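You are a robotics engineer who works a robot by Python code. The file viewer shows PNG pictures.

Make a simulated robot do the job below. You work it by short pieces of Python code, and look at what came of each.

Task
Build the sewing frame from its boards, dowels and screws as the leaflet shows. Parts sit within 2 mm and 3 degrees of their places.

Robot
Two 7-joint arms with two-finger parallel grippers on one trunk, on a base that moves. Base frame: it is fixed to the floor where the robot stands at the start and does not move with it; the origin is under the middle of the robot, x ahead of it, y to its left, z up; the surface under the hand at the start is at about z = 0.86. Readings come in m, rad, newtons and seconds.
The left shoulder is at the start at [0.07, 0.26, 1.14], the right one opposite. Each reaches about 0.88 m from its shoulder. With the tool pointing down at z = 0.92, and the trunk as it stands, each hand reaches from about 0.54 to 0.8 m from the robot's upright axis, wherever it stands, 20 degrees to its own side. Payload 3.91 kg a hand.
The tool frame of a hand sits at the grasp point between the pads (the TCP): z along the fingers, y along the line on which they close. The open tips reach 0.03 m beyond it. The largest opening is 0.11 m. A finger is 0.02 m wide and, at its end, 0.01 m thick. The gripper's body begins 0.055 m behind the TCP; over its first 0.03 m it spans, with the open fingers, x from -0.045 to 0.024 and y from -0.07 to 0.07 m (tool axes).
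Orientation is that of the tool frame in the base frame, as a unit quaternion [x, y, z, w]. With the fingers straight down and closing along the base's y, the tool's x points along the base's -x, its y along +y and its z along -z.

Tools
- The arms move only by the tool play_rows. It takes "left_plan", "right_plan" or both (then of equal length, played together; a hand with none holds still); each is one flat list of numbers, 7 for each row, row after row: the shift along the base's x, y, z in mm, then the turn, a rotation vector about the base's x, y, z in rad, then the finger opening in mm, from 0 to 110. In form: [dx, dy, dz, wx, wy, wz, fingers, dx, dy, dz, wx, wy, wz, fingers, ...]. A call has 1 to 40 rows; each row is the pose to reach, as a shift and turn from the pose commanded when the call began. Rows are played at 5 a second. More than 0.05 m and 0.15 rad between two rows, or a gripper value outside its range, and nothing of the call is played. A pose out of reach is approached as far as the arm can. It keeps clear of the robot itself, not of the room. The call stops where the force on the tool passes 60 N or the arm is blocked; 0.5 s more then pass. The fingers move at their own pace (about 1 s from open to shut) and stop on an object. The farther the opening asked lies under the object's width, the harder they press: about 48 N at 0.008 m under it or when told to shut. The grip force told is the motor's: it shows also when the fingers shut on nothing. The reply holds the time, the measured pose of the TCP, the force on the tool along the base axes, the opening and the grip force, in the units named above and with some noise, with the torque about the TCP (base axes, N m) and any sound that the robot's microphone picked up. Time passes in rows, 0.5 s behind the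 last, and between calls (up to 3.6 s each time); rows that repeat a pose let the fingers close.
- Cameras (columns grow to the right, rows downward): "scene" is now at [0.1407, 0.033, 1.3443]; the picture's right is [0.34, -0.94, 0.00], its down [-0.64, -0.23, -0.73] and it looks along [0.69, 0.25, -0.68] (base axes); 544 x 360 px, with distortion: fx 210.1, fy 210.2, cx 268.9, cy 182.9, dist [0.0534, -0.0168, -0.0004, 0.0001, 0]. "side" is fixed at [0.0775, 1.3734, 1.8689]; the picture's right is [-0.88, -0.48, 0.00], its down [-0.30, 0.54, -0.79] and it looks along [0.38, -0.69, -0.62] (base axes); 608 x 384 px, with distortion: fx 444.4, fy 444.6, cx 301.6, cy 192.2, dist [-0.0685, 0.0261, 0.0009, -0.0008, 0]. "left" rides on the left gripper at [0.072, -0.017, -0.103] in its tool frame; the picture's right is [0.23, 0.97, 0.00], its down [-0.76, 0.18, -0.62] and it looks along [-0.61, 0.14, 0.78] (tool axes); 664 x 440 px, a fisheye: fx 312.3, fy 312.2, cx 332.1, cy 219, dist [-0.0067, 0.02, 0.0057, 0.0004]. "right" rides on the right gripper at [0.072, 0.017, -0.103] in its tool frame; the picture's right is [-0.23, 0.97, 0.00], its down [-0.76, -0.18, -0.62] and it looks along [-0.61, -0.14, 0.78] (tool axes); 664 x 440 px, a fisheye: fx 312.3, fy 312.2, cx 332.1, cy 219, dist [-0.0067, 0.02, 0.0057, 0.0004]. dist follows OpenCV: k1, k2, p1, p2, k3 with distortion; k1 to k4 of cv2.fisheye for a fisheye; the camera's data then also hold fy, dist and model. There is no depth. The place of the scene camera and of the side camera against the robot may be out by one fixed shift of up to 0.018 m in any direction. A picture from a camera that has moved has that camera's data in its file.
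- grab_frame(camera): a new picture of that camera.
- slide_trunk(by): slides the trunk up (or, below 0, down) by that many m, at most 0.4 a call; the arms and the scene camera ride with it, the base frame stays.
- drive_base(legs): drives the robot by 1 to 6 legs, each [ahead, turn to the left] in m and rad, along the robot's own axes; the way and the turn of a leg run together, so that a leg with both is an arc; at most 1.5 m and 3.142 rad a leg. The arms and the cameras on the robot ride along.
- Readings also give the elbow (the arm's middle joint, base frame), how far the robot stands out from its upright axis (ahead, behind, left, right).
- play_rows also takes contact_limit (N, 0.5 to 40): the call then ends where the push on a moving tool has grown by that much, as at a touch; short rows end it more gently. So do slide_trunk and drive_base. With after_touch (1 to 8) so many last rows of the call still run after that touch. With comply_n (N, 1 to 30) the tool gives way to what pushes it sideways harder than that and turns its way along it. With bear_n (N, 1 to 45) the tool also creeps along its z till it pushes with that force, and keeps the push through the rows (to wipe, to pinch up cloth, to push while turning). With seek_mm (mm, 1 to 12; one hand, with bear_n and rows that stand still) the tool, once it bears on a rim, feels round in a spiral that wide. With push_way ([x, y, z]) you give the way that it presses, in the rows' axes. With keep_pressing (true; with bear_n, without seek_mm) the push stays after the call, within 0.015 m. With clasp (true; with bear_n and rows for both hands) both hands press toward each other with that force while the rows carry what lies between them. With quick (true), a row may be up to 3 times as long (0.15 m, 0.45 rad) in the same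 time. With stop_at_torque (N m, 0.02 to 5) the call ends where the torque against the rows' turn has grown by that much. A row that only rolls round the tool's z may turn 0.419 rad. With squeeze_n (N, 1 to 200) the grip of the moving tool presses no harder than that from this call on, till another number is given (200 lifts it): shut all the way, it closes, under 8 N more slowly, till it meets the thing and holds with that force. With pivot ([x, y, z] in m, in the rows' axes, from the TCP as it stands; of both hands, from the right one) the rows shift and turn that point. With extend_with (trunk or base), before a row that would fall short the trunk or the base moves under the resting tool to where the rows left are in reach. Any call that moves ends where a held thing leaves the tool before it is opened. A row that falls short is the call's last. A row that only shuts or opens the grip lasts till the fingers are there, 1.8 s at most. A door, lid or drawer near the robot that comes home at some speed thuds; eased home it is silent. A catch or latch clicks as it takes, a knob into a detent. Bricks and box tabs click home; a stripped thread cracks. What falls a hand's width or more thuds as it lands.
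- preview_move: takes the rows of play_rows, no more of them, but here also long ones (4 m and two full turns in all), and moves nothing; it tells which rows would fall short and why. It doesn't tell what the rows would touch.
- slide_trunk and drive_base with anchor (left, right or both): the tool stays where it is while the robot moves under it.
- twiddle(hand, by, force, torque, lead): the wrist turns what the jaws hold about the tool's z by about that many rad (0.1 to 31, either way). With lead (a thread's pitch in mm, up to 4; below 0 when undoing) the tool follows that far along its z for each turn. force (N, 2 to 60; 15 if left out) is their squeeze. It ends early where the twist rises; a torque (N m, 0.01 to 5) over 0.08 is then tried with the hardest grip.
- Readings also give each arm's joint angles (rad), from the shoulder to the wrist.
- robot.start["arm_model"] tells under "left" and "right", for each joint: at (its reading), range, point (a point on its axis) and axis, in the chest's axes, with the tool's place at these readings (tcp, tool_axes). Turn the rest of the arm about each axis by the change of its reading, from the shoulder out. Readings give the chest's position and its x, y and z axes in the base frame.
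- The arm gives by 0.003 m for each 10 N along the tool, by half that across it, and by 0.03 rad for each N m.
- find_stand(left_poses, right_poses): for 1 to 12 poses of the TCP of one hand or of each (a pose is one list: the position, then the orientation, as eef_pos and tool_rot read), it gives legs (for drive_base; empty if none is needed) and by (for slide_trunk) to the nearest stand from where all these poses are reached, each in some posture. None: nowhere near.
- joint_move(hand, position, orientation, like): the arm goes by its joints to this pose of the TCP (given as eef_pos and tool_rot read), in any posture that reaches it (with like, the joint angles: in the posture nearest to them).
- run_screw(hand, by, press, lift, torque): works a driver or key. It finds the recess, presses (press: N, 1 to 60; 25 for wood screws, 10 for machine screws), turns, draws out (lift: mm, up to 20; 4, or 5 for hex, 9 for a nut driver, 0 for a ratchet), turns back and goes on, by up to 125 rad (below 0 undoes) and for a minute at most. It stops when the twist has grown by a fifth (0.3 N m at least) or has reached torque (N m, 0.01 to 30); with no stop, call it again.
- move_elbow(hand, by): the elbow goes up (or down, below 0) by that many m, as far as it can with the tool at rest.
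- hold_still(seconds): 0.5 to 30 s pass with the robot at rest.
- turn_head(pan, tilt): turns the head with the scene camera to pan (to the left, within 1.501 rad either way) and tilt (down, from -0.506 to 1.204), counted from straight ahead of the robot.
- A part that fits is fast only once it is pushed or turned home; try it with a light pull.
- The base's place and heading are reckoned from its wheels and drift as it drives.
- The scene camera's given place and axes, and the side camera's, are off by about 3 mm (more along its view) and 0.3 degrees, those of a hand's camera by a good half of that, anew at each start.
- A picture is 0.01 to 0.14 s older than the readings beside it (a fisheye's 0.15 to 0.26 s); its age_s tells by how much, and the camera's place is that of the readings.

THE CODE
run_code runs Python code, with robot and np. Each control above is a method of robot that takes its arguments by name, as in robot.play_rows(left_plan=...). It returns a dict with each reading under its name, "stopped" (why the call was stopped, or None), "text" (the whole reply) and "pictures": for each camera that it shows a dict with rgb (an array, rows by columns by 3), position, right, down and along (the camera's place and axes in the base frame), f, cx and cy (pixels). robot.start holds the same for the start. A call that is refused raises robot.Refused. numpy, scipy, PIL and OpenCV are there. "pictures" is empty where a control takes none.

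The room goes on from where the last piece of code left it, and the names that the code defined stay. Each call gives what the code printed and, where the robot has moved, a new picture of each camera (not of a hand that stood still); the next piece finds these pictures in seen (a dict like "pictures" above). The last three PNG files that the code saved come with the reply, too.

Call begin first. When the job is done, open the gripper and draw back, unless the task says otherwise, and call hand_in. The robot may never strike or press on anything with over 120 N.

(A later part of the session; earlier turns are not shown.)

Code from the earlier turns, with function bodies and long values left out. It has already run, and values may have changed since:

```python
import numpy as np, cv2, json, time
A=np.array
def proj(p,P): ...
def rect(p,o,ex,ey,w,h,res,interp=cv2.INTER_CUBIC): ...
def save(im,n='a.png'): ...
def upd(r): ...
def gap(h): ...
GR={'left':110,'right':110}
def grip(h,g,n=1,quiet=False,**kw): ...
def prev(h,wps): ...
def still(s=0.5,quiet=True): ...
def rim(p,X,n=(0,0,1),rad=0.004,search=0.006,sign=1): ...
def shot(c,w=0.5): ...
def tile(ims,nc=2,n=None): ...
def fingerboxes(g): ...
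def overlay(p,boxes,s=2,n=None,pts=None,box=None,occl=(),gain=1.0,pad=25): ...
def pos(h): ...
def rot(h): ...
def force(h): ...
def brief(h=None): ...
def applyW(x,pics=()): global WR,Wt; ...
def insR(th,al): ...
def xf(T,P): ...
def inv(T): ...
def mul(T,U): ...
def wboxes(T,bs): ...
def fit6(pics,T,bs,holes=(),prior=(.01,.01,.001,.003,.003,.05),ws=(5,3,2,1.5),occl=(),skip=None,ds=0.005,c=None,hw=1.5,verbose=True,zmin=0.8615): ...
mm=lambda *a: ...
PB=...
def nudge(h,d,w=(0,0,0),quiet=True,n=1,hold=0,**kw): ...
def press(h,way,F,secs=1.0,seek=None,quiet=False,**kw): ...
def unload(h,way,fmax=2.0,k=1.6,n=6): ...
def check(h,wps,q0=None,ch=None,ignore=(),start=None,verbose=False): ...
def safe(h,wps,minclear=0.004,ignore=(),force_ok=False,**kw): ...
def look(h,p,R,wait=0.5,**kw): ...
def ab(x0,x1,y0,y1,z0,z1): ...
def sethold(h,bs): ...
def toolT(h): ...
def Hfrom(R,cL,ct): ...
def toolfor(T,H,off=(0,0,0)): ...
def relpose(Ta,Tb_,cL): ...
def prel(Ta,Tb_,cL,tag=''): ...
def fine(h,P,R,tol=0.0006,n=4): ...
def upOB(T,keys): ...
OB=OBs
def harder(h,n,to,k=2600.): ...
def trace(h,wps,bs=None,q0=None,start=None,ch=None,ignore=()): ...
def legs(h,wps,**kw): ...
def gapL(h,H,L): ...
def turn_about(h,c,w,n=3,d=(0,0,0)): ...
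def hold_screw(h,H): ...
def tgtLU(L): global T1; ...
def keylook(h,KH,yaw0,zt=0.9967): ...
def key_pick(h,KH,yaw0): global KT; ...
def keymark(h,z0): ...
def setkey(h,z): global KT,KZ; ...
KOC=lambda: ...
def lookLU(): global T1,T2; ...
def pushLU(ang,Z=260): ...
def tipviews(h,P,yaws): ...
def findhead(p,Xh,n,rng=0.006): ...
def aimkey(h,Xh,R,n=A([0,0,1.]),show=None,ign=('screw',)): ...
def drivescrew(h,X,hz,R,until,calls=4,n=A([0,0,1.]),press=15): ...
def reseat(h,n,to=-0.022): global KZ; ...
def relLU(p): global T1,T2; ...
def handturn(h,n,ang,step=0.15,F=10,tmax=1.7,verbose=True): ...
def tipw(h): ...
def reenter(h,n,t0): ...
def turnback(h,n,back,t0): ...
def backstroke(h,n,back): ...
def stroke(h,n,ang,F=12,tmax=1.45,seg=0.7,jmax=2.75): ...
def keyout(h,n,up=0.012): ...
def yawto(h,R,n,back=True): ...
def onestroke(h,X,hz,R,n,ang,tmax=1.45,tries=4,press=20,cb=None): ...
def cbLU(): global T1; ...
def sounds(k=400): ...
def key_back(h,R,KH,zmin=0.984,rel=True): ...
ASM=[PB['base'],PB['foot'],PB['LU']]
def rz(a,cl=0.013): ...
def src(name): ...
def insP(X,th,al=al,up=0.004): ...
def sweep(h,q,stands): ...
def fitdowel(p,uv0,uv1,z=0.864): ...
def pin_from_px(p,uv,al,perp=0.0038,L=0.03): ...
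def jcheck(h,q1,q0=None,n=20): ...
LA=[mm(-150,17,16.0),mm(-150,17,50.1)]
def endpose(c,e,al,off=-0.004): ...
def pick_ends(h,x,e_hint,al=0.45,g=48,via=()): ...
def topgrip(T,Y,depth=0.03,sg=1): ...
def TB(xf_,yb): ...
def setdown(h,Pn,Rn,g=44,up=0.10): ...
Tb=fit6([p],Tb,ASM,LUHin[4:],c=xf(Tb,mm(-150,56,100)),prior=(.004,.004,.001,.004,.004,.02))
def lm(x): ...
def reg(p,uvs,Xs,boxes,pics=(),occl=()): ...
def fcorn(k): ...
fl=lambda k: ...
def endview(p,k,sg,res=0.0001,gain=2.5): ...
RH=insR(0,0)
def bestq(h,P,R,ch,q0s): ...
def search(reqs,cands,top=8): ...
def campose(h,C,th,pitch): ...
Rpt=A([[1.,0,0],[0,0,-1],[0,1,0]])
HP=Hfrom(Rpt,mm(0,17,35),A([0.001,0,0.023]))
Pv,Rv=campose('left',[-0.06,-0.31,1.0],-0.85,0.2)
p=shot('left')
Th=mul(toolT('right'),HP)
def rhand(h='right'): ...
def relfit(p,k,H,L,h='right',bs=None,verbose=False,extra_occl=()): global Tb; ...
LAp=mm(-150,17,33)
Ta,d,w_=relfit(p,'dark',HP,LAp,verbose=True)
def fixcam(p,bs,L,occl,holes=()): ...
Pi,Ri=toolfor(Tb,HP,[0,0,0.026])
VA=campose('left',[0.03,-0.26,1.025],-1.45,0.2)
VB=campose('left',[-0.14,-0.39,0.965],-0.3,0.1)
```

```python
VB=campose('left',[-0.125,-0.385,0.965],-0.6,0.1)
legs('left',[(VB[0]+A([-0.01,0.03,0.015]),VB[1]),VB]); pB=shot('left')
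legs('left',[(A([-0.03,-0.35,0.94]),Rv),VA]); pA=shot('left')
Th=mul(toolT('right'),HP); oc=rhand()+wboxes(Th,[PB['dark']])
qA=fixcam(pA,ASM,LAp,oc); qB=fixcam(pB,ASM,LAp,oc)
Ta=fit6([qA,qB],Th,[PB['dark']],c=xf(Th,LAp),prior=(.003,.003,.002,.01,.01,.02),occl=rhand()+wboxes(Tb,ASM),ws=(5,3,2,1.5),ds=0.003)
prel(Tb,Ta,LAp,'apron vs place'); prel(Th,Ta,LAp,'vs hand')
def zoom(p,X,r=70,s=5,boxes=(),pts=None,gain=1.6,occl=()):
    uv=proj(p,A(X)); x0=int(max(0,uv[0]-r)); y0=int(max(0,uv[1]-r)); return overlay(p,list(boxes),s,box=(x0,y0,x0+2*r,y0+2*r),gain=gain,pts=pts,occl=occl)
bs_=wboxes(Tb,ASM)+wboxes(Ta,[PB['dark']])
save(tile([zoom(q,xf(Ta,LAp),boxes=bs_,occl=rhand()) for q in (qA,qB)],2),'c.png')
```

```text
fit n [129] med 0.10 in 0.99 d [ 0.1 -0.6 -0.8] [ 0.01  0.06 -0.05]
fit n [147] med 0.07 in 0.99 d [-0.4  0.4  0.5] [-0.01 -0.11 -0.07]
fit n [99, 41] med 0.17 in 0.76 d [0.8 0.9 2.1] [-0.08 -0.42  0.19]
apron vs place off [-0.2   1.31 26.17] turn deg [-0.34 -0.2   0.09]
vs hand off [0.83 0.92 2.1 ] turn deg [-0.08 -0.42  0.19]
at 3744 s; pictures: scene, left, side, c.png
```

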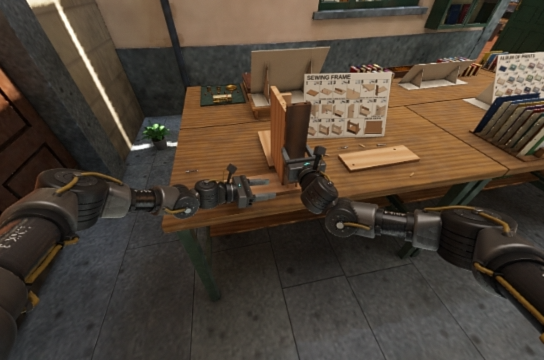

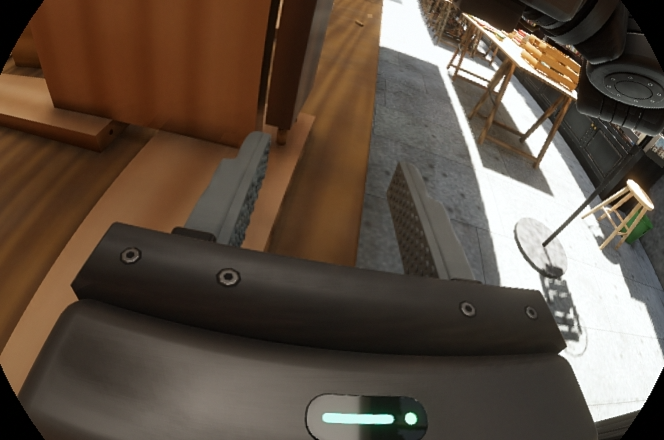

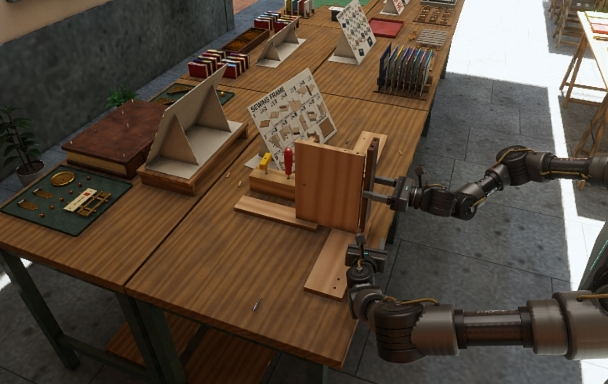

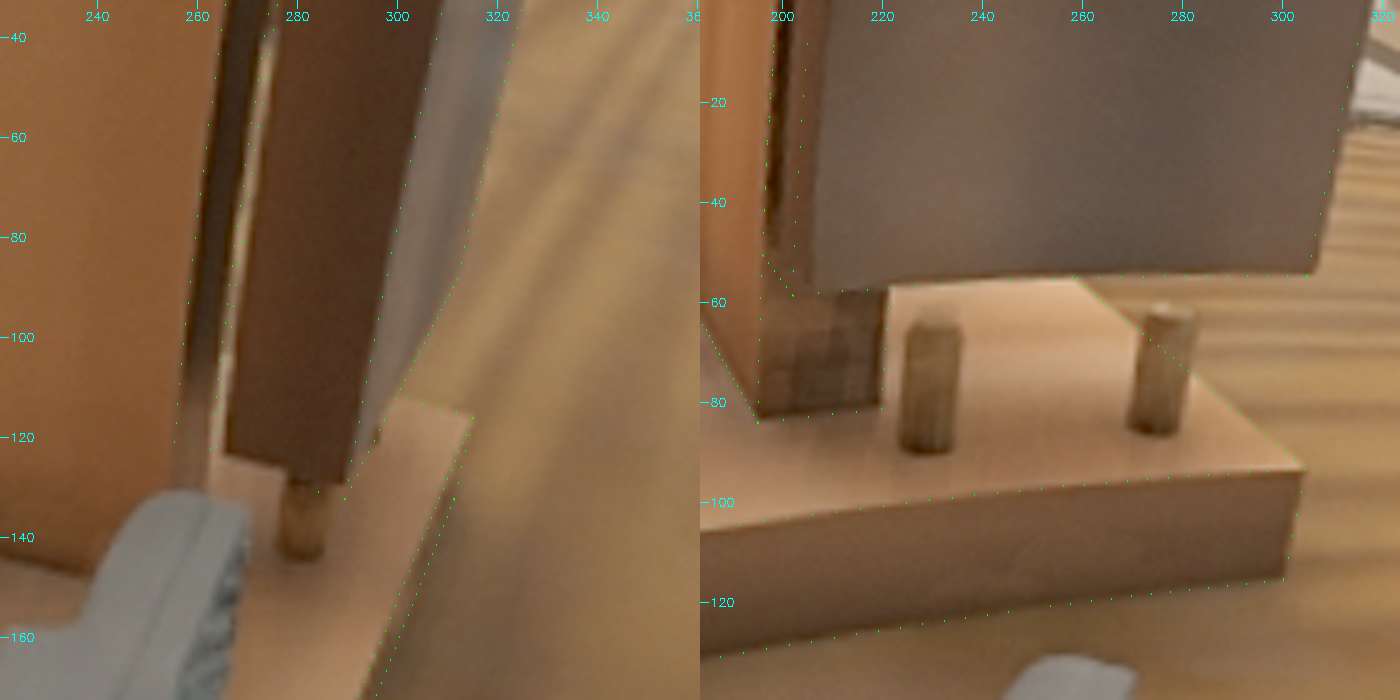

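```python
HP=mul(inv(toolT('right')),Ta)
d,w_=relpose(Tb,Ta,LAp)
turn_about('right',xf(Ta,LAp),-w_,n=3,d=[-d[0],-d[1]+0.0002,-0.004]); still(1.0)
print(gapL('right',HP,LAp)); p=shot('left'); Ta,d,w_=relfit(p,'dark',HP,LAp)
r=nudge('right',[0,0,-0.012],n=12,contact_limit=4); still(0.5); print(r['stopped'],gapL('right',HP,LAp)); brief('right')
p=shot('left'); Ta,d,w_=relfit(p,'dark',HP,LAp)
save(zoom(p,xf(Ta,LAp),boxes=wboxes(Tb,ASM)+wboxes(Ta,[PB['dark']]),occl=rhand()),'c.png')
```

```text
[-0.3  1.2 24.3]
  part vs place [-0.82  5.06 25.36] [ 0.04 -0.1   0.26] | vs hand [-0.9  3.4  0.2]
stopped in row 10 (right hand): the force on the tool changed by as much as was asked; the commanded pose now lies on the row's line, as far along as the tool got [-0.7  1.9 17.2]
right p [ 0.0437 -0.4645  1.0416] z [ 1.     0.004 -0.007] x [ 0.007 -0.005  1.   ] gap 0.0697 47.7 F [ 0.5  0.9 -2.1] T [ 0.1  -0.    0.13] j [ 1.12  0.3  -1.69  1.52  0.73 -0.79 -2.16]
  part vs place [ 0.07 -0.46 16.52] [0.54 0.1  0.48] | vs hand [ 0.9 -2.3 -0.6]
at 3749 s; pictures: scene, right, side, c.png
```

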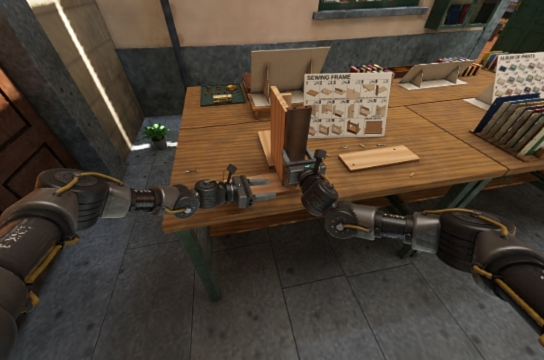

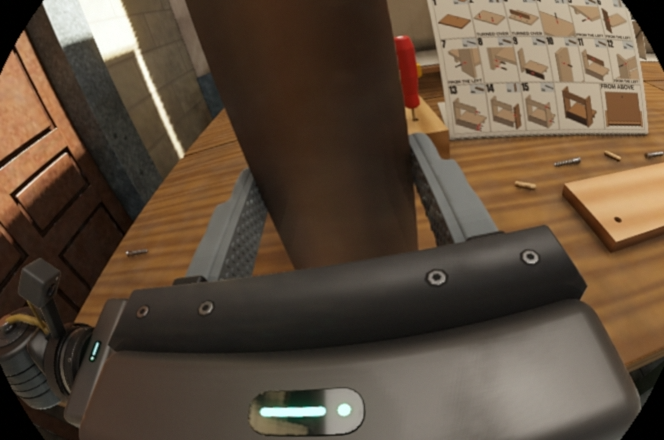

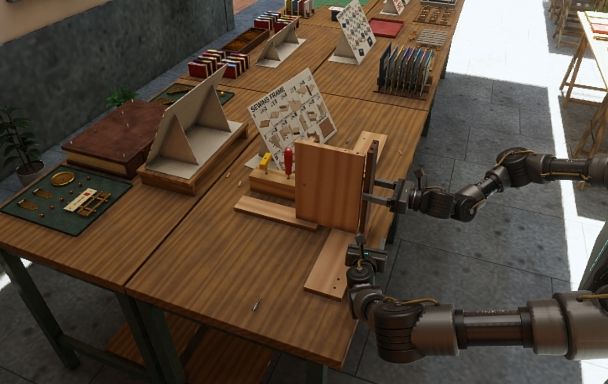

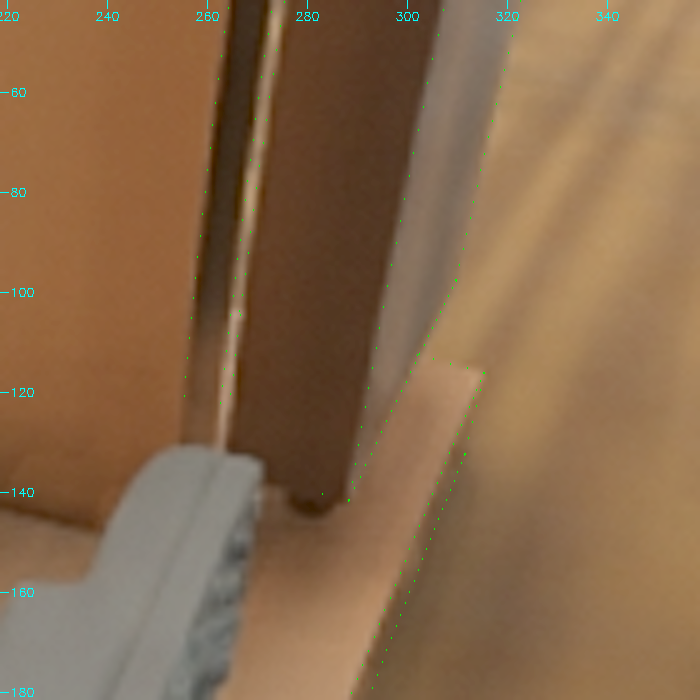

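```python
legs('left',[(A([-0.03,-0.35,0.94]),Rv),(VB[0]+A([-0.0,0.02,0.0]),VB[1])]); 
VB2=campose('left',[-0.115,-0.385,0.935],-0.6,0.0); print(check('left',[VB2]))
safe('left',[(VB[0],VB[1])],quiet=True); pB=shot('left'); brief('right')
Th=mul(toolT('right'),HP); oc=rhand()+wboxes(Th,[PB['dark']])
qA=fixcam(p,ASM,LAp,oc); qB=fixcam(pB,ASM,LAp,oc)
Ta=fit6([qA,qB],Th,[PB['dark']],c=xf(Th,LAp),prior=(.003,.003,.002,.01,.01,.02),occl=rhand()+wboxes(Tb,ASM),ws=(5,3,2,1.5),ds=0.003)
prel(Tb,Ta,LAp,'apron vs place')
O=xf(Tb,mm(-150+45,8,85)); im=rect(qB,O,-Tb[1][:,2],-Tb[1][:,0],0.10,0.055,0.0001); im=np.clip(im*1.7,0,255).astype(np.uint8).copy()
for Z in (0,70): cv2.line(im,(int((85-Z)*10),0),(int((85-Z)*10),550),(0,255,0),1)
save(im,'c.png')
```

```text
{'clear': 0.046, 'part': 'body', 'what': 'table', 'err': 0.0, 'elbow': 0.98, 'q': array([ 0.82,  0.04, -1.93,  1.11,  1.09, -0.61, -2.21]), 'tight': []}
right p [ 0.0441 -0.4648  1.042 ] z [ 1.     0.001 -0.004] x [ 0.004 -0.004  1.   ] gap 0.0697 48.4 F [ 1.4  2.5 -2.5] T [ 0.26 -0.17  0.26] j [ 1.12  0.3  -1.7   1.52  0.74 -0.79 -2.17]
fit n [128] med 0.10 in 1.00 d [ 0. -0. -0.] [ 0.02 -0.01  0.  ]
fit n [141] med 0.09 in 0.99 d [-0.5  0.9  0.7] [ 0.03 -0.09 -0.15]
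fit n [103, 61] med 0.17 in 0.84 d [ 0.2 -1.  -1.9] [0.11 0.13 0.06]
apron vs place off [ 0.14  0.5  15.67] turn deg [ 0.46 -0.09  0.5 ]
at 3753 s; pictures: scene, right, left, side, c.png
```

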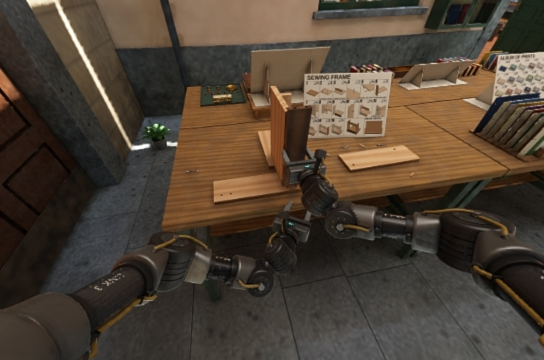

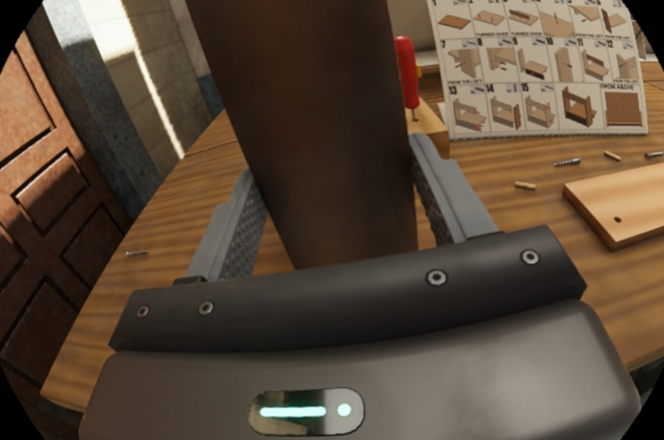

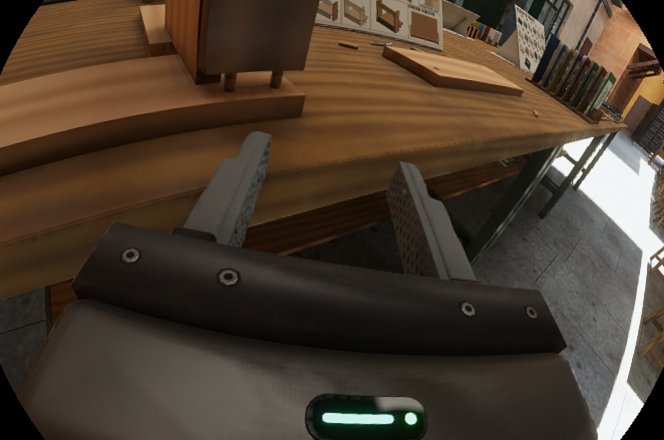

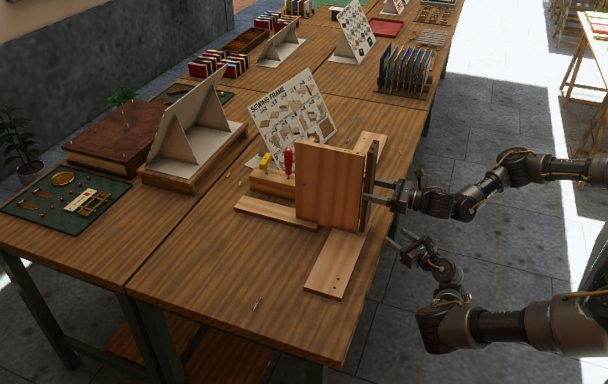

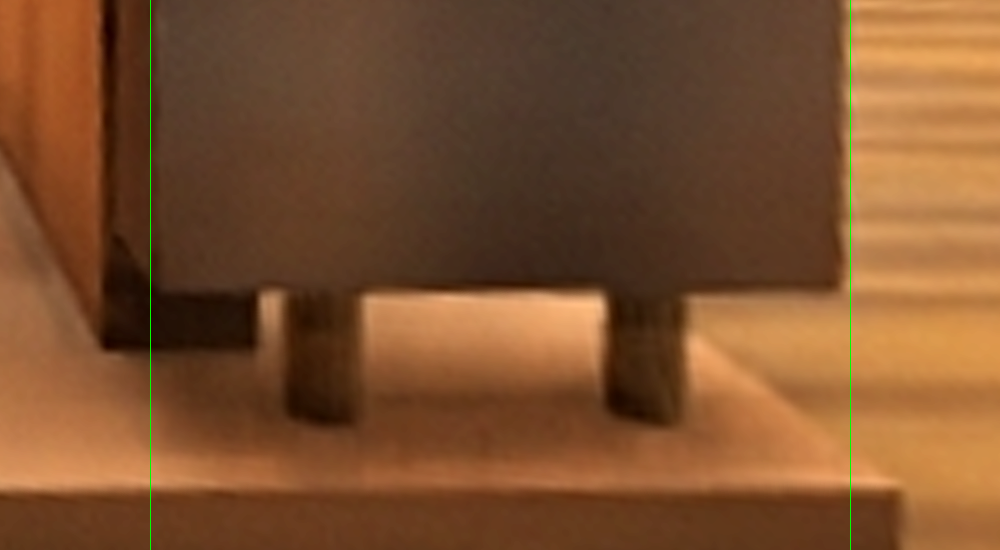

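```python
HP=mul(inv(toolT('right')),Ta)
d,w_=relpose(Tb,Ta,LAp)
turn_about('right',xf(Ta,LAp),-w_*0.8,n=2); still(0.5); brief('right')
def gapview(p,Y=8,Z0=85,w=0.10,h=0.055):
    O=xf(Tb,mm(-150+45,Y,Z0)); im=rect(p,O,-Tb[1][:,2],-Tb[1][:,0],w,h,0.00015); im=np.clip(im*1.7,0,255).astype(np.uint8).copy()
    for X in range(0,25,5): cv2.line(im,(0,int((45-X)/0.15)),(30,int((45-X)/0.15)),(0,255,0),1)
    return im
ims=[]
for F in (18,34):
    press('right',[0,0,-1],F,secs=2.0); print(gapL('right',HP,LAp)); ims.append(gapview(shot('left')))
save(tile(ims,2),'c.png'); brief('right')
```

```text
right p [ 0.0432 -0.4635  1.0421] z [ 1.     0.002 -0.009] x [0.009 0.002 1.   ] gap 0.0697 47.8 F [ 0.5  2.1 -2.7] T [ 0.29 -0.06  0.54] j [ 1.12  0.3  -1.7   1.52  0.73 -0.79 -2.17]
press moved [-0.2 -0.8 -4.2] F [-0.5  0.5 12.3] T [ 0.19 -0.    0.5 ] None
[ 0.5  0.2 11.8]
press moved [ 0.3  0.6 -4.3] F [-0.1 -0.  27.5] T [ 0.05 -0.43  0.41] None
[4.2 0.5 8.1]
right p [ 0.0434 -0.4638  1.0336] z [ 0.999 -0.006  0.031] x [-0.031  0.002  1.   ] gap 0.0697 47.1 F [-0.2 -0.6 31.5] T [ 0.02 -0.45  0.51] j [ 1.1   0.28 -1.71  1.46  0.79 -0.74 -2.18]
at 3760 s; pictures: scene, right, left, side, c.png
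```

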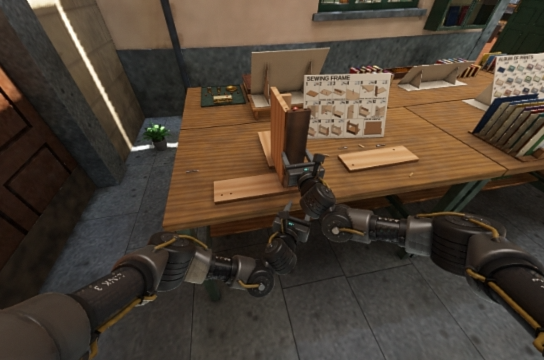

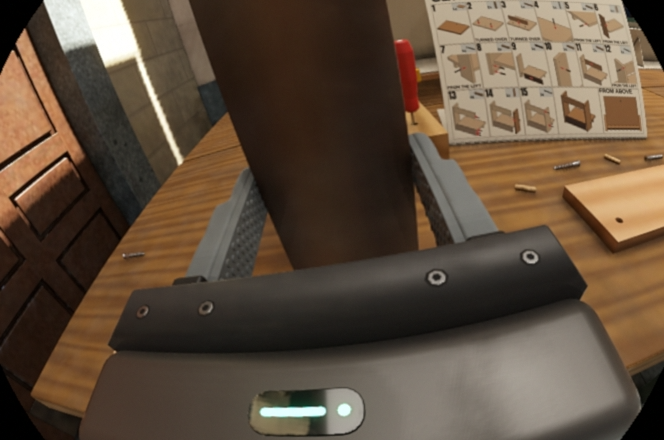

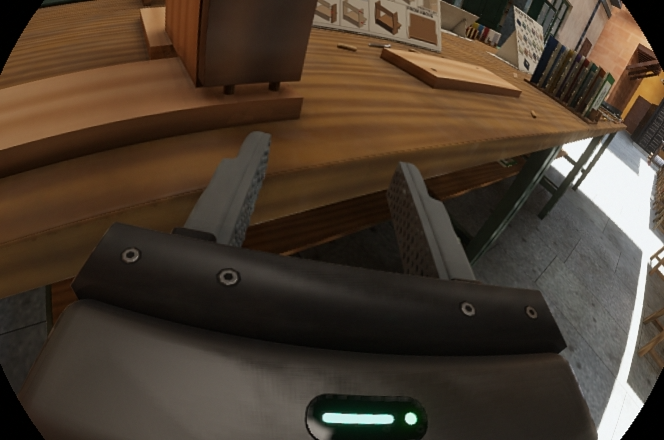

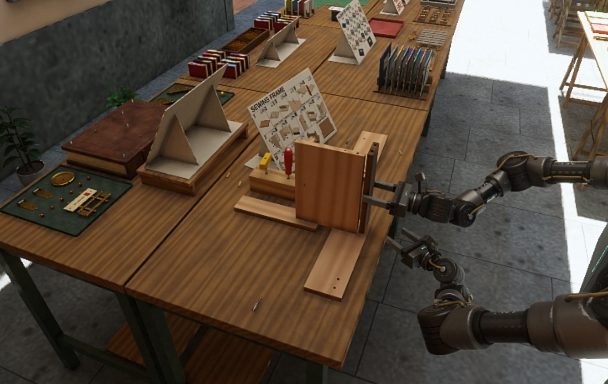

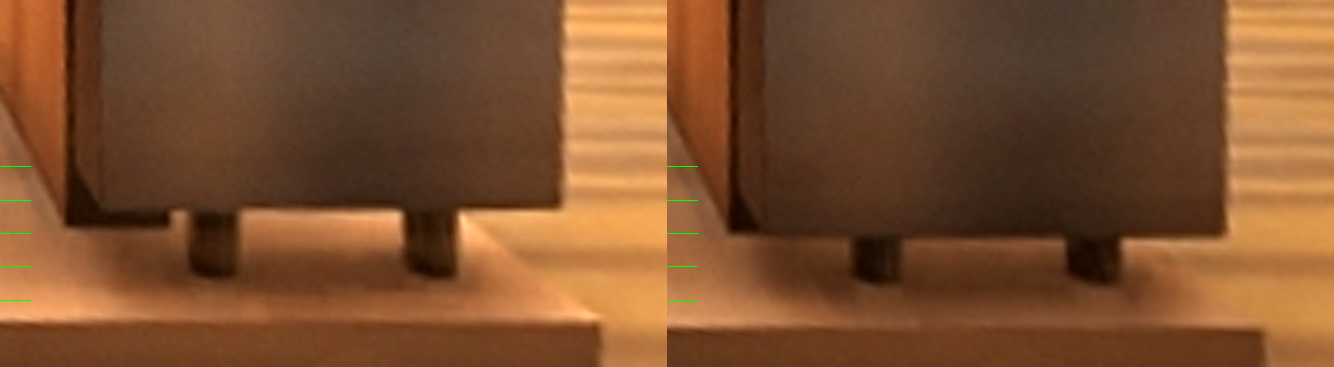

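```python
unload('right',[0,0,-1],fmax=0.5,k=5); grip('right',92,2); sethold('right',None)
OB['dark']=wboxes((Tb[0]+A([0,0,0.0095]),Tb[1]),[PB['dark']])
Pr,Rr=toolfor(Tb,Hfrom(Rpt,mm(0,17,35),A([0.001,0,0.023])),[0,0,0.005]); fine('right',Pr,Rr,tol=0.001,n=2); brief('right')
Xt=xf(Tb,mm(150+9.5,17,33)); Rt=insR(-0.9,0.6); Pt=Xt-Rt@A([-0.01,0,0.03])
w=[(A([-0.08,-0.33,0.95]),insR(-0.8,0.2)),(A([-0.06,-0.28,1.1]),insR(-0.9,0.4)),(A([-0.02,-0.33,1.24]),Rt),(Pt+A([0,0,0.025]),Rt)]
trace('left',w); print(prev('left',w))
```

```text
right p [ 0.0449 -0.4635  1.0335] z [ 1.    -0.013 -0.009] x [0.009 0.004 1.   ] gap 0.0917 0.0 F [-0.4  0.1 -0.2] T [-0.02  0.02  0.02] j [ 1.11  0.29 -1.7   1.5   0.76 -0.79 -2.19]
right p [ 0.0419 -0.4624  1.0319] z [ 1.    -0.001 -0.   ] x [0.    0.006 1.   ] gap 0.0917 0.0 F [-0.3  0.2 -0.3] T [ 0.    0.01 -0.02] j [ 1.1   0.29 -1.7   1.49  0.76 -0.77 -2.19]
[-0.08 -0.33  0.95] [ 1.05  0.54 -2.01  1.99  0.98 -0.78 -2.36] e0.000 m0.38 elb1.00 0.066 body table | self 9.000 
[-0.06 -0.28  1.1 ] [ 1.8   0.76 -2.1   2.28 -0.09 -0.82 -1.28] e0.000 m0.24 elb1.09 0.119 body table | self 9.000 
[-0.02 -0.33  1.24] [ 2.27  0.51 -2.06  1.99 -0.6  -0.26 -0.68] e0.000 m0.26 elb1.33 0.188 body dark | self 9.000 
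[ 0.056 -0.451  1.237] [ 2.11  0.2  -2.05  1.44 -0.53 -0.09 -0.77] e0.000 m0.51 elb1.43 0.072 body dark | self 9.000 
every row is in reach
at 3770 s; pictures: scene, right, left, side
```

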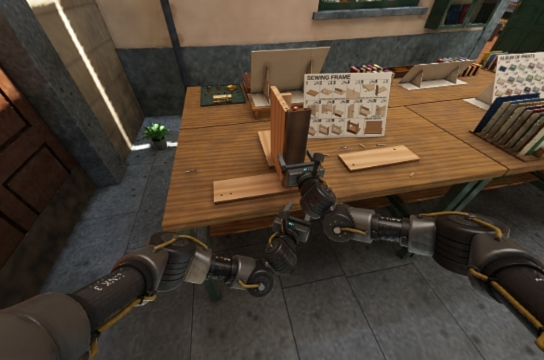

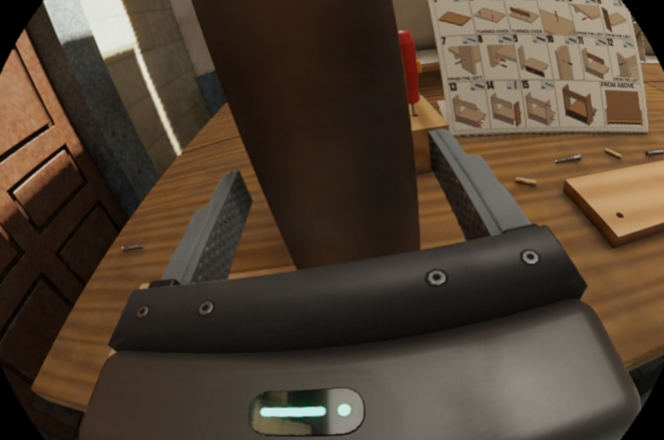

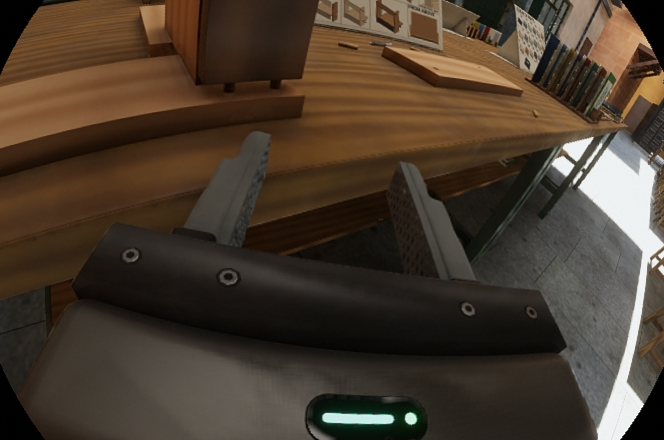

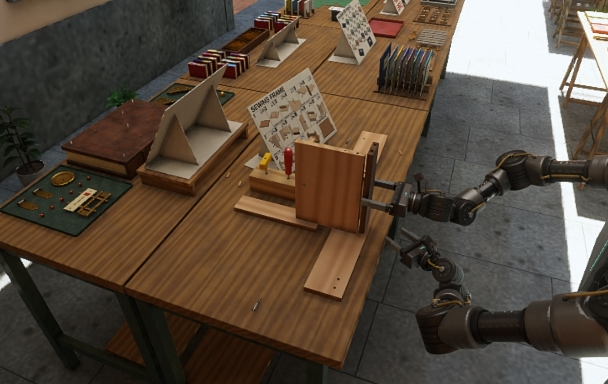

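```python
legs('left',w[:3]); p=look('left',Pt+A([-0.025,0.03,0.02]),Rt)
Tg=(Tb[0]+A([0,0,0.0105]),Tb[1])
Tb2=fit6([p],Tb,ASM,c=xf(Tb,mm(150,40,61)),prior=(.003,.003,.001,.004,.004,.02),occl=rhand()+wboxes(Tg,[PB['dark']]))
Ta=fit6([p],(Tb2[0]+A([0,0,0.0105]),Tb2[1]),[PB['dark']],c=xf(Tb,mm(160,17,33)),prior=(.002,.002,.003,.004,.004,.02),occl=rhand()+wboxes(Tb2,ASM))
prel(Tb2,Ta,mm(150,17,33),'top')
save(overlay(p,wboxes(Tb2,ASM)+wboxes(Ta,[PB['dark']]),3,box=(150,0,520,260),occl=rhand(),gain=1.3),'c.png')
```

```text
fit n [206] med 0.09 in 0.98 d [-0.2  0.7 -0.1] [-0.17 -0.08 -0.03]
fit n [157] med 0.15 in 0.92 d [-0.4 -2.  -2.4] [ 0.12 -0.15  0.57]
top off [-0.38 -1.96  8.07] turn deg [ 0.12 -0.15  0.57]
at 3777 s; pictures: scene, left, side, c.png
```

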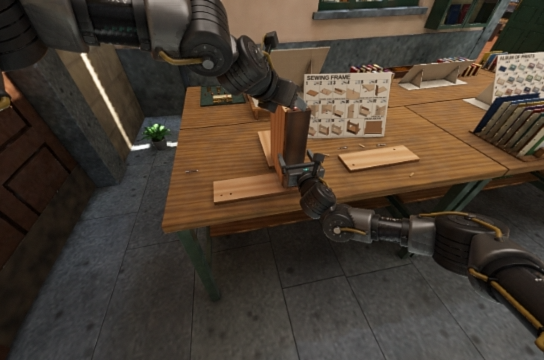

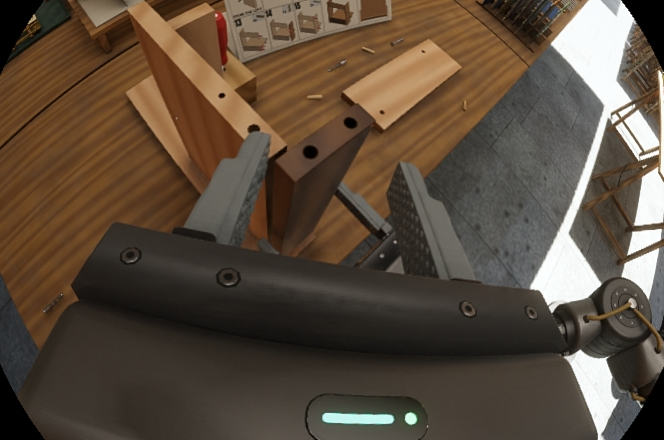

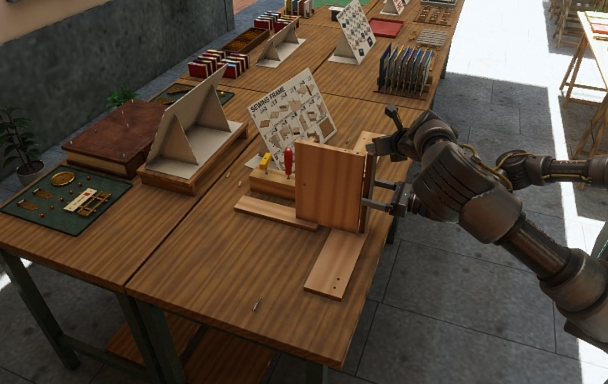

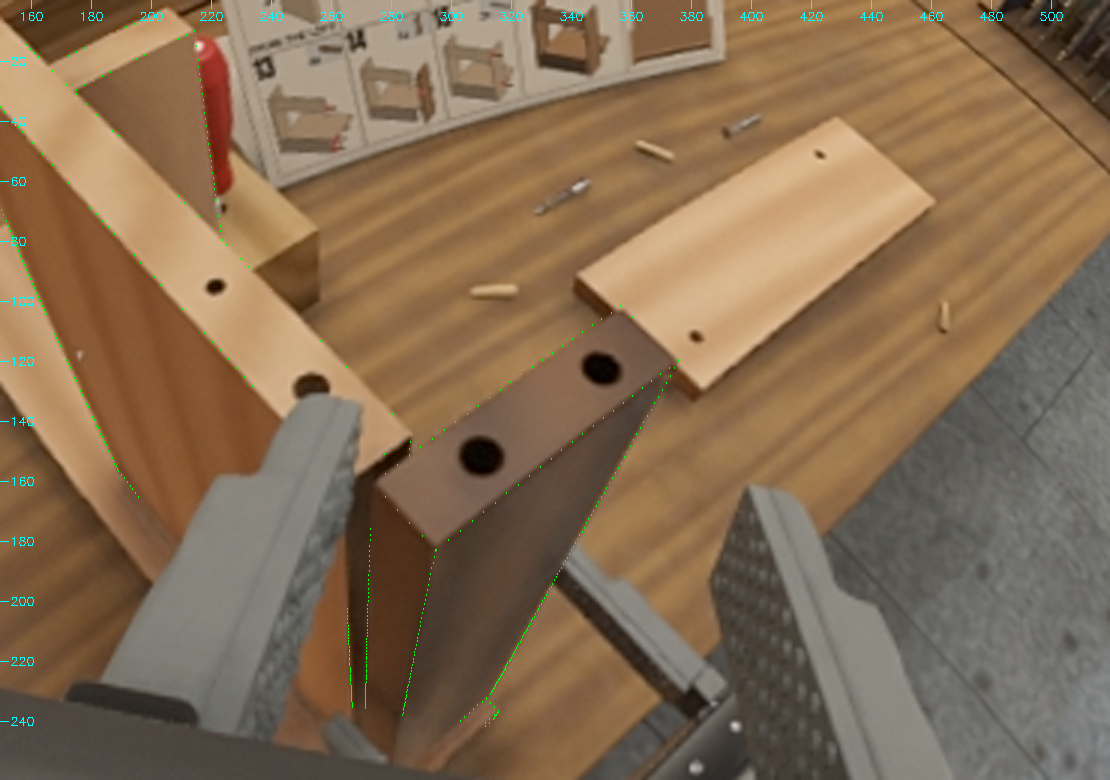

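```python
Tb=Tb2; grip('left',0,1,quiet=True)
X0=xf(Tb,mm(150,17,33)); tipO=A([-0.01,0,0.03])
def toph(): return ((pos('left')+rot('left')@tipO)-X0)*1000
Pt=X0+A([0,0,0.0105])-Rt@tipO
safe('left',[(Pt+A([0,0,0.008]),Rt)],quiet=True,step=0.01); fine('left',Pt+A([0,0,0.008]),Rt,tol=0.001,n=2)
nudge('left',[0,0,-0.014],n=9,contact_limit=3); still(0.5); print('touch',np.round(toph(),1))
press('left',[0,0,-1],44,secs=3); print(np.round(toph(),1))
harder('left',A([0,0,1.]),52); print(np.round(toph(),1)); brief('left')
```

```text
touch [-0.5 -0.3  8.7]
press moved [-2.7  1.4 -2.9] F [ 1.1  0.2 34.8] T [-0.68 -0.62  0.03] None
[-2.1 -0.1  7.1]
[-3.4 -0.9  4.6]
left p [ 0.0507 -0.4495  1.2055] z [ 0.543 -0.678 -0.495] x [ 0.31  -0.386  0.869] gap 0.0001 28.3 F [ 2.2  0.9 51.2] T [-0.81 -0.71  0.03] j [ 2.03  0.23 -2.05  1.51 -0.44 -0.25 -0.82]
at 3793 s; pictures: scene, right, left, side
```

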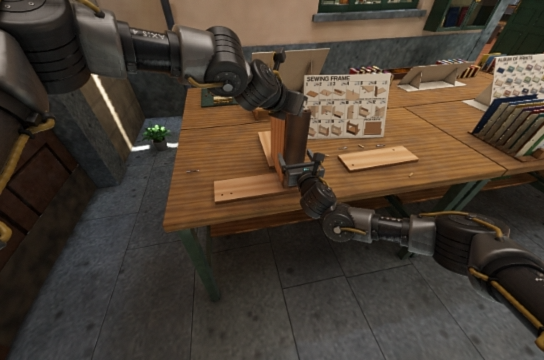

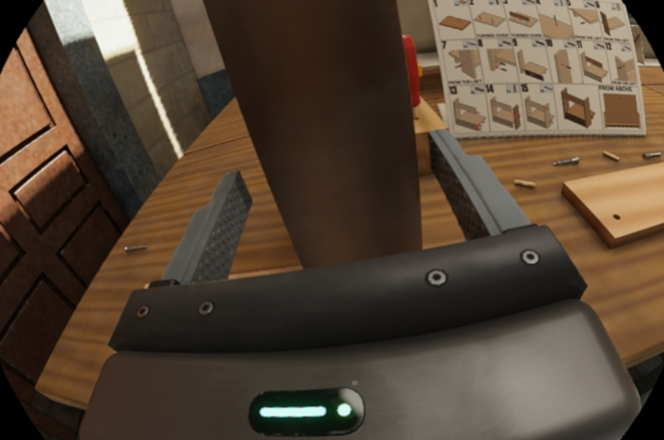

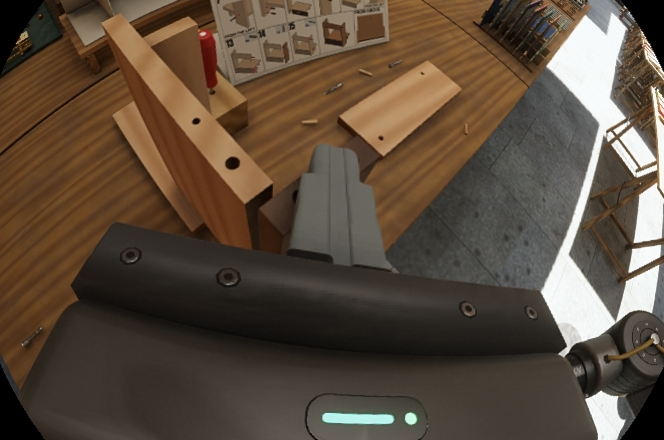

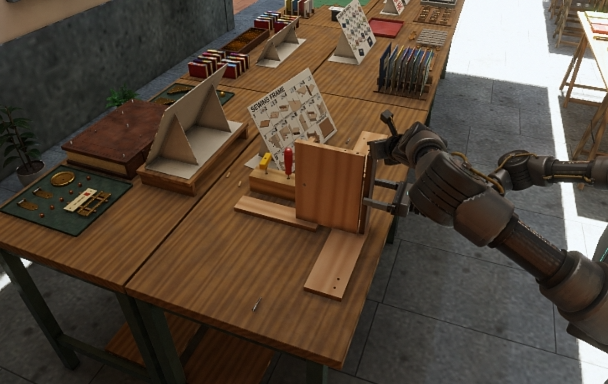

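```python
pr=shot('right'); Tn_=(Tb[0]+A([0,0,0.005]),Tb[1])
Ta=fit6([pr],Tn_,[PB['dark']],c=xf(Tb,mm(0,17,35)),prior=(.001,.004,.0005,.004,.004,.005),ws=(8,5,3,2))
off=xf(inv(toolT('right')),xf(Ta,mm(0,17,35))); print(off)
nudge('right',rot('right')[:,1]*off[1]); still(0.5)
grip('right',0,2,quiet=True); still(0.5); brief('right'); brief('left')
for F in (20,32):
    press('right',[0,0,-1],F,secs=1.6); print('top',np.round(toph(),1),np.round(force('left'),1))
    harder('left',A([0,0,1.]),51); print('top',np.round(toph(),1),np.round(force('left'),1),np.round(force('right'),1))
```

```text
fit n [46] med 0.08 in 1.00 d [ 0.5 -0.9  0. ] [ 0.19  0.02 -0.01]
[-0.0042  0.004   0.029 ]
right p [ 0.0393 -0.4647  1.0374] z [1.    0.002 0.008] x [-0.008  0.009  1.   ] gap 0.0692 48.1 F [-1.   1.5  1.6] T [ 0.04 -0.14 -0.07] j [ 1.11  0.3  -1.7   1.5   0.75 -0.76 -2.18]
left p [ 0.05   -0.449   1.2051] z [ 0.545 -0.677 -0.494] x [ 0.308 -0.386  0.87 ] gap 0.0001 27.9 F [ 2.7 -0.3 50.4] T [-0.83 -0.7   0.07] j [ 2.03  0.23 -2.05  1.51 -0.44 -0.25 -0.82]
press moved [-1.7  0.3 -3.1] F [-1.9  1.  15.6] T [-0.12 -0.18  0.03] None
top [-4.8  0.2  2.2] [ 3.8 -0.9 46. ]
top [-4.   0.1  1. ] [ 4.2 -0.5 50.3] [-1.   0.7 17.7]
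press moved [-0.5  0.4 -2.7] F [-1.4  0.5 28.7] T [-0.16 -0.48  0.07] None
top [-4.9  0.8 -1.1] [ 5.1 -1.3 46.9]
top [-6.2  1.5 -0.2] [ 4.7 -0.6 51. ] [-0.3  0.7 28.9]
at 3806 s; pictures: scene, right, left, side
```

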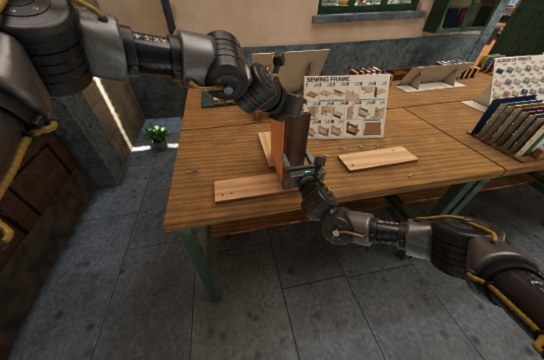

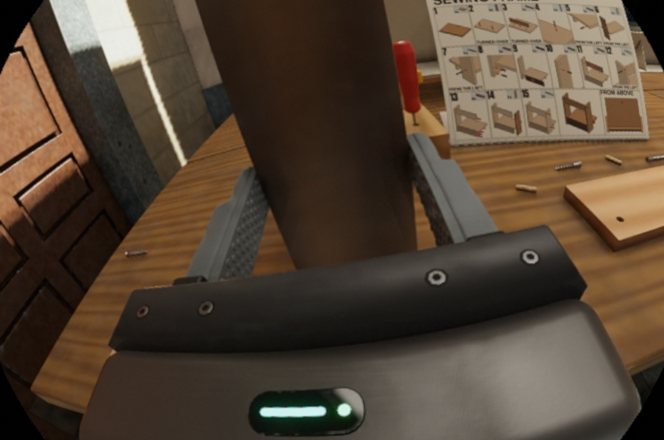

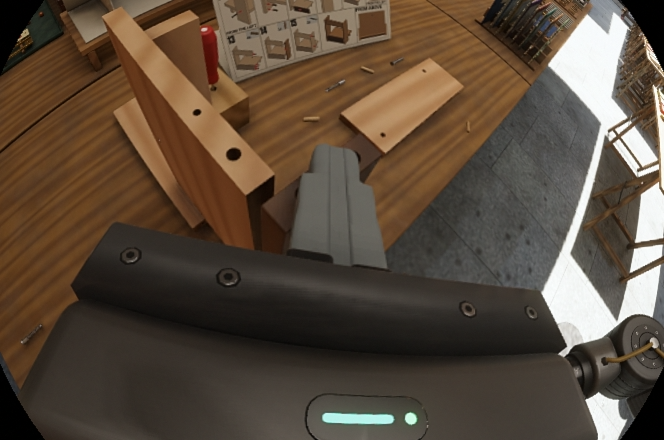

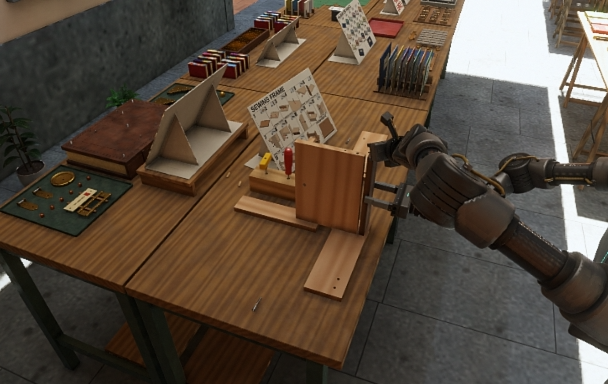

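```python
def nudge2(dl,dr,n=2,hold=1,wl=(0,0,0),wr=(0,0,0),**kw):
    pl={}
    for h,d,w in (('left',dl,wl),('right',dr,wr)):
        rows=[]
        for i in range(1,n+1): rows+=list(WR.T@A(d,float)*1000*i/n)+list(WR.T@A(w,float)*i/n)+[GR[h]]
        rows+=rows[-7:]*hold; pl[h+'_plan']=[float(x) for x in rows]
    return upd(robot.play_rows(**pl,**kw))
for i in range(2):
    nudge2([0.003,-0.0004,0],[0.0015,0,0]); still(0.5); print('top',np.round(toph(),1),np.round(force('left'),1),np.round(force('right'),1),np.round(pos('right'),4))
press('right',[0,0,-1],38,secs=1.6); harder('left',A([0,0,1.]),51)
for i in range(3): still(0.5); print('top',np.round(toph(),1),np.round(force('left'),1),np.round(force('right'),1),np.round(pos('right'),4))
```

```text
top [-3.9  1.  -1.4] [ 2.9  0.3 50.1] [-0.9  0.8 27.7] [ 0.0377 -0.465   1.0302]
top [-3.5  0.2 -0.3] [ 0.5  0.8 49.7] [-2.5  0.9 27.6] [ 0.0399 -0.4643  1.0302]
press moved [-0.2  0.  -0.3] F [-3.4  0.8 36.4] T [-0.03 -0.69  0.  ] None
top [-2.7  1.  -0.7] [ 2.3 -0.3 49.8] [-3.   0.3 37.8] [ 0.0397 -0.4642  1.0299]
top [-2.7  1.  -0.7] [ 2.2 -0.4 50.3] [-3.6  0.5 38.1] [ 0.0397 -0.4642  1.0299]
top [-2.7  1.  -0.7] [ 2.9 -0.3 50.8] [-3.4  0.2 37.7] [ 0.0397 -0.4642  1.0299]
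at 3815 s; pictures: scene, side
```

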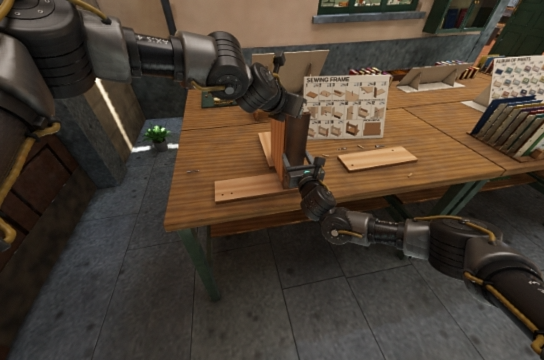

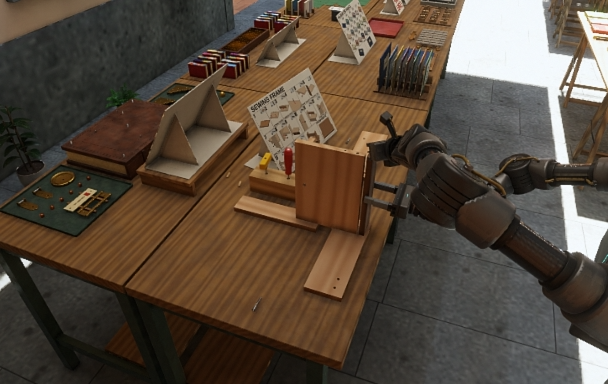

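```python
unload('right',[0,0,-1],fmax=2,k=6); grip('right',95,2,quiet=True)
unload('left',[0,0,-1],fmax=2,k=4.5); nudge('left',[0,0,0.015],n=3); grip('left',70,1,quiet=True)
safe('right',[(pos('right')+A([-0.07,-0.0,0.0]),RH),(A([-0.1,-0.56,1.03]),insR(0.4,0))],quiet=True,step=0.015,ignore=('dark',))
ASM=[PB['base'],PB['foot'],PB['LU']]; upOB(Tb,['base','foot','LU','dark'])
p=look('left',Pt+A([-0.02,0.035,0.03]),Rt)
q=fixcam(p,ASM,mm(150,40,61),wboxes(Tb,[PB['dark']]))
AH=[mm(150,17,15.9),mm(150,17,50.1),mm(150,53.7,61),mm(150,89.7,61)]
for L_,r_ in zip(AH,(0.004,0.004,0.004,0.0025)):
    uv,Xr,dia,rms=rim(q,xf(Tb,L_),A([0,0,1.]),rad=r_,search=0.005); print(np.round(xf(inv(Tb),Xr)*1000,1),'dia %.1f rms %.2f'%(dia*1000,rms))
im1=overlay(q,wboxes(Tb,ASM+[PB['dark']]),4,box=(200,50,420,230),gain=1.3)
legs('left',[(A([-0.04,-0.33,1.2]),Rt),(A([-0.07,-0.33,1.0]),insR(-0.8,0.2)),(VB[0]+A([0.01,0,0.01]),VB[1])]); pB=shot('left')
qB=fixcam(pB,ASM,LAp,wboxes(Tb,[PB['dark']]))
save(tile([im1,gapview(qB)],2),'c.png')
```

```text
fit n [226] med 0.09 in 0.95 d [ 0.2 -0.2 -1.3] [-0.04  0.06  0.01]
[150.   16.4  14.7] dia 8.5 rms 0.12
[150.   16.4  48.5] dia 8.6 rms 0.14
[150.   53.8  60.9] dia 7.5 rms 0.20
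[150.   90.   61.1] dia 4.4 rms 0.06
fit n [135] med 0.08 in 0.99 d [-0.9  0.5  0.3] [ 0.16  0.09 -0.12]
at 3843 s; pictures: scene, right, left, side, c.png
```

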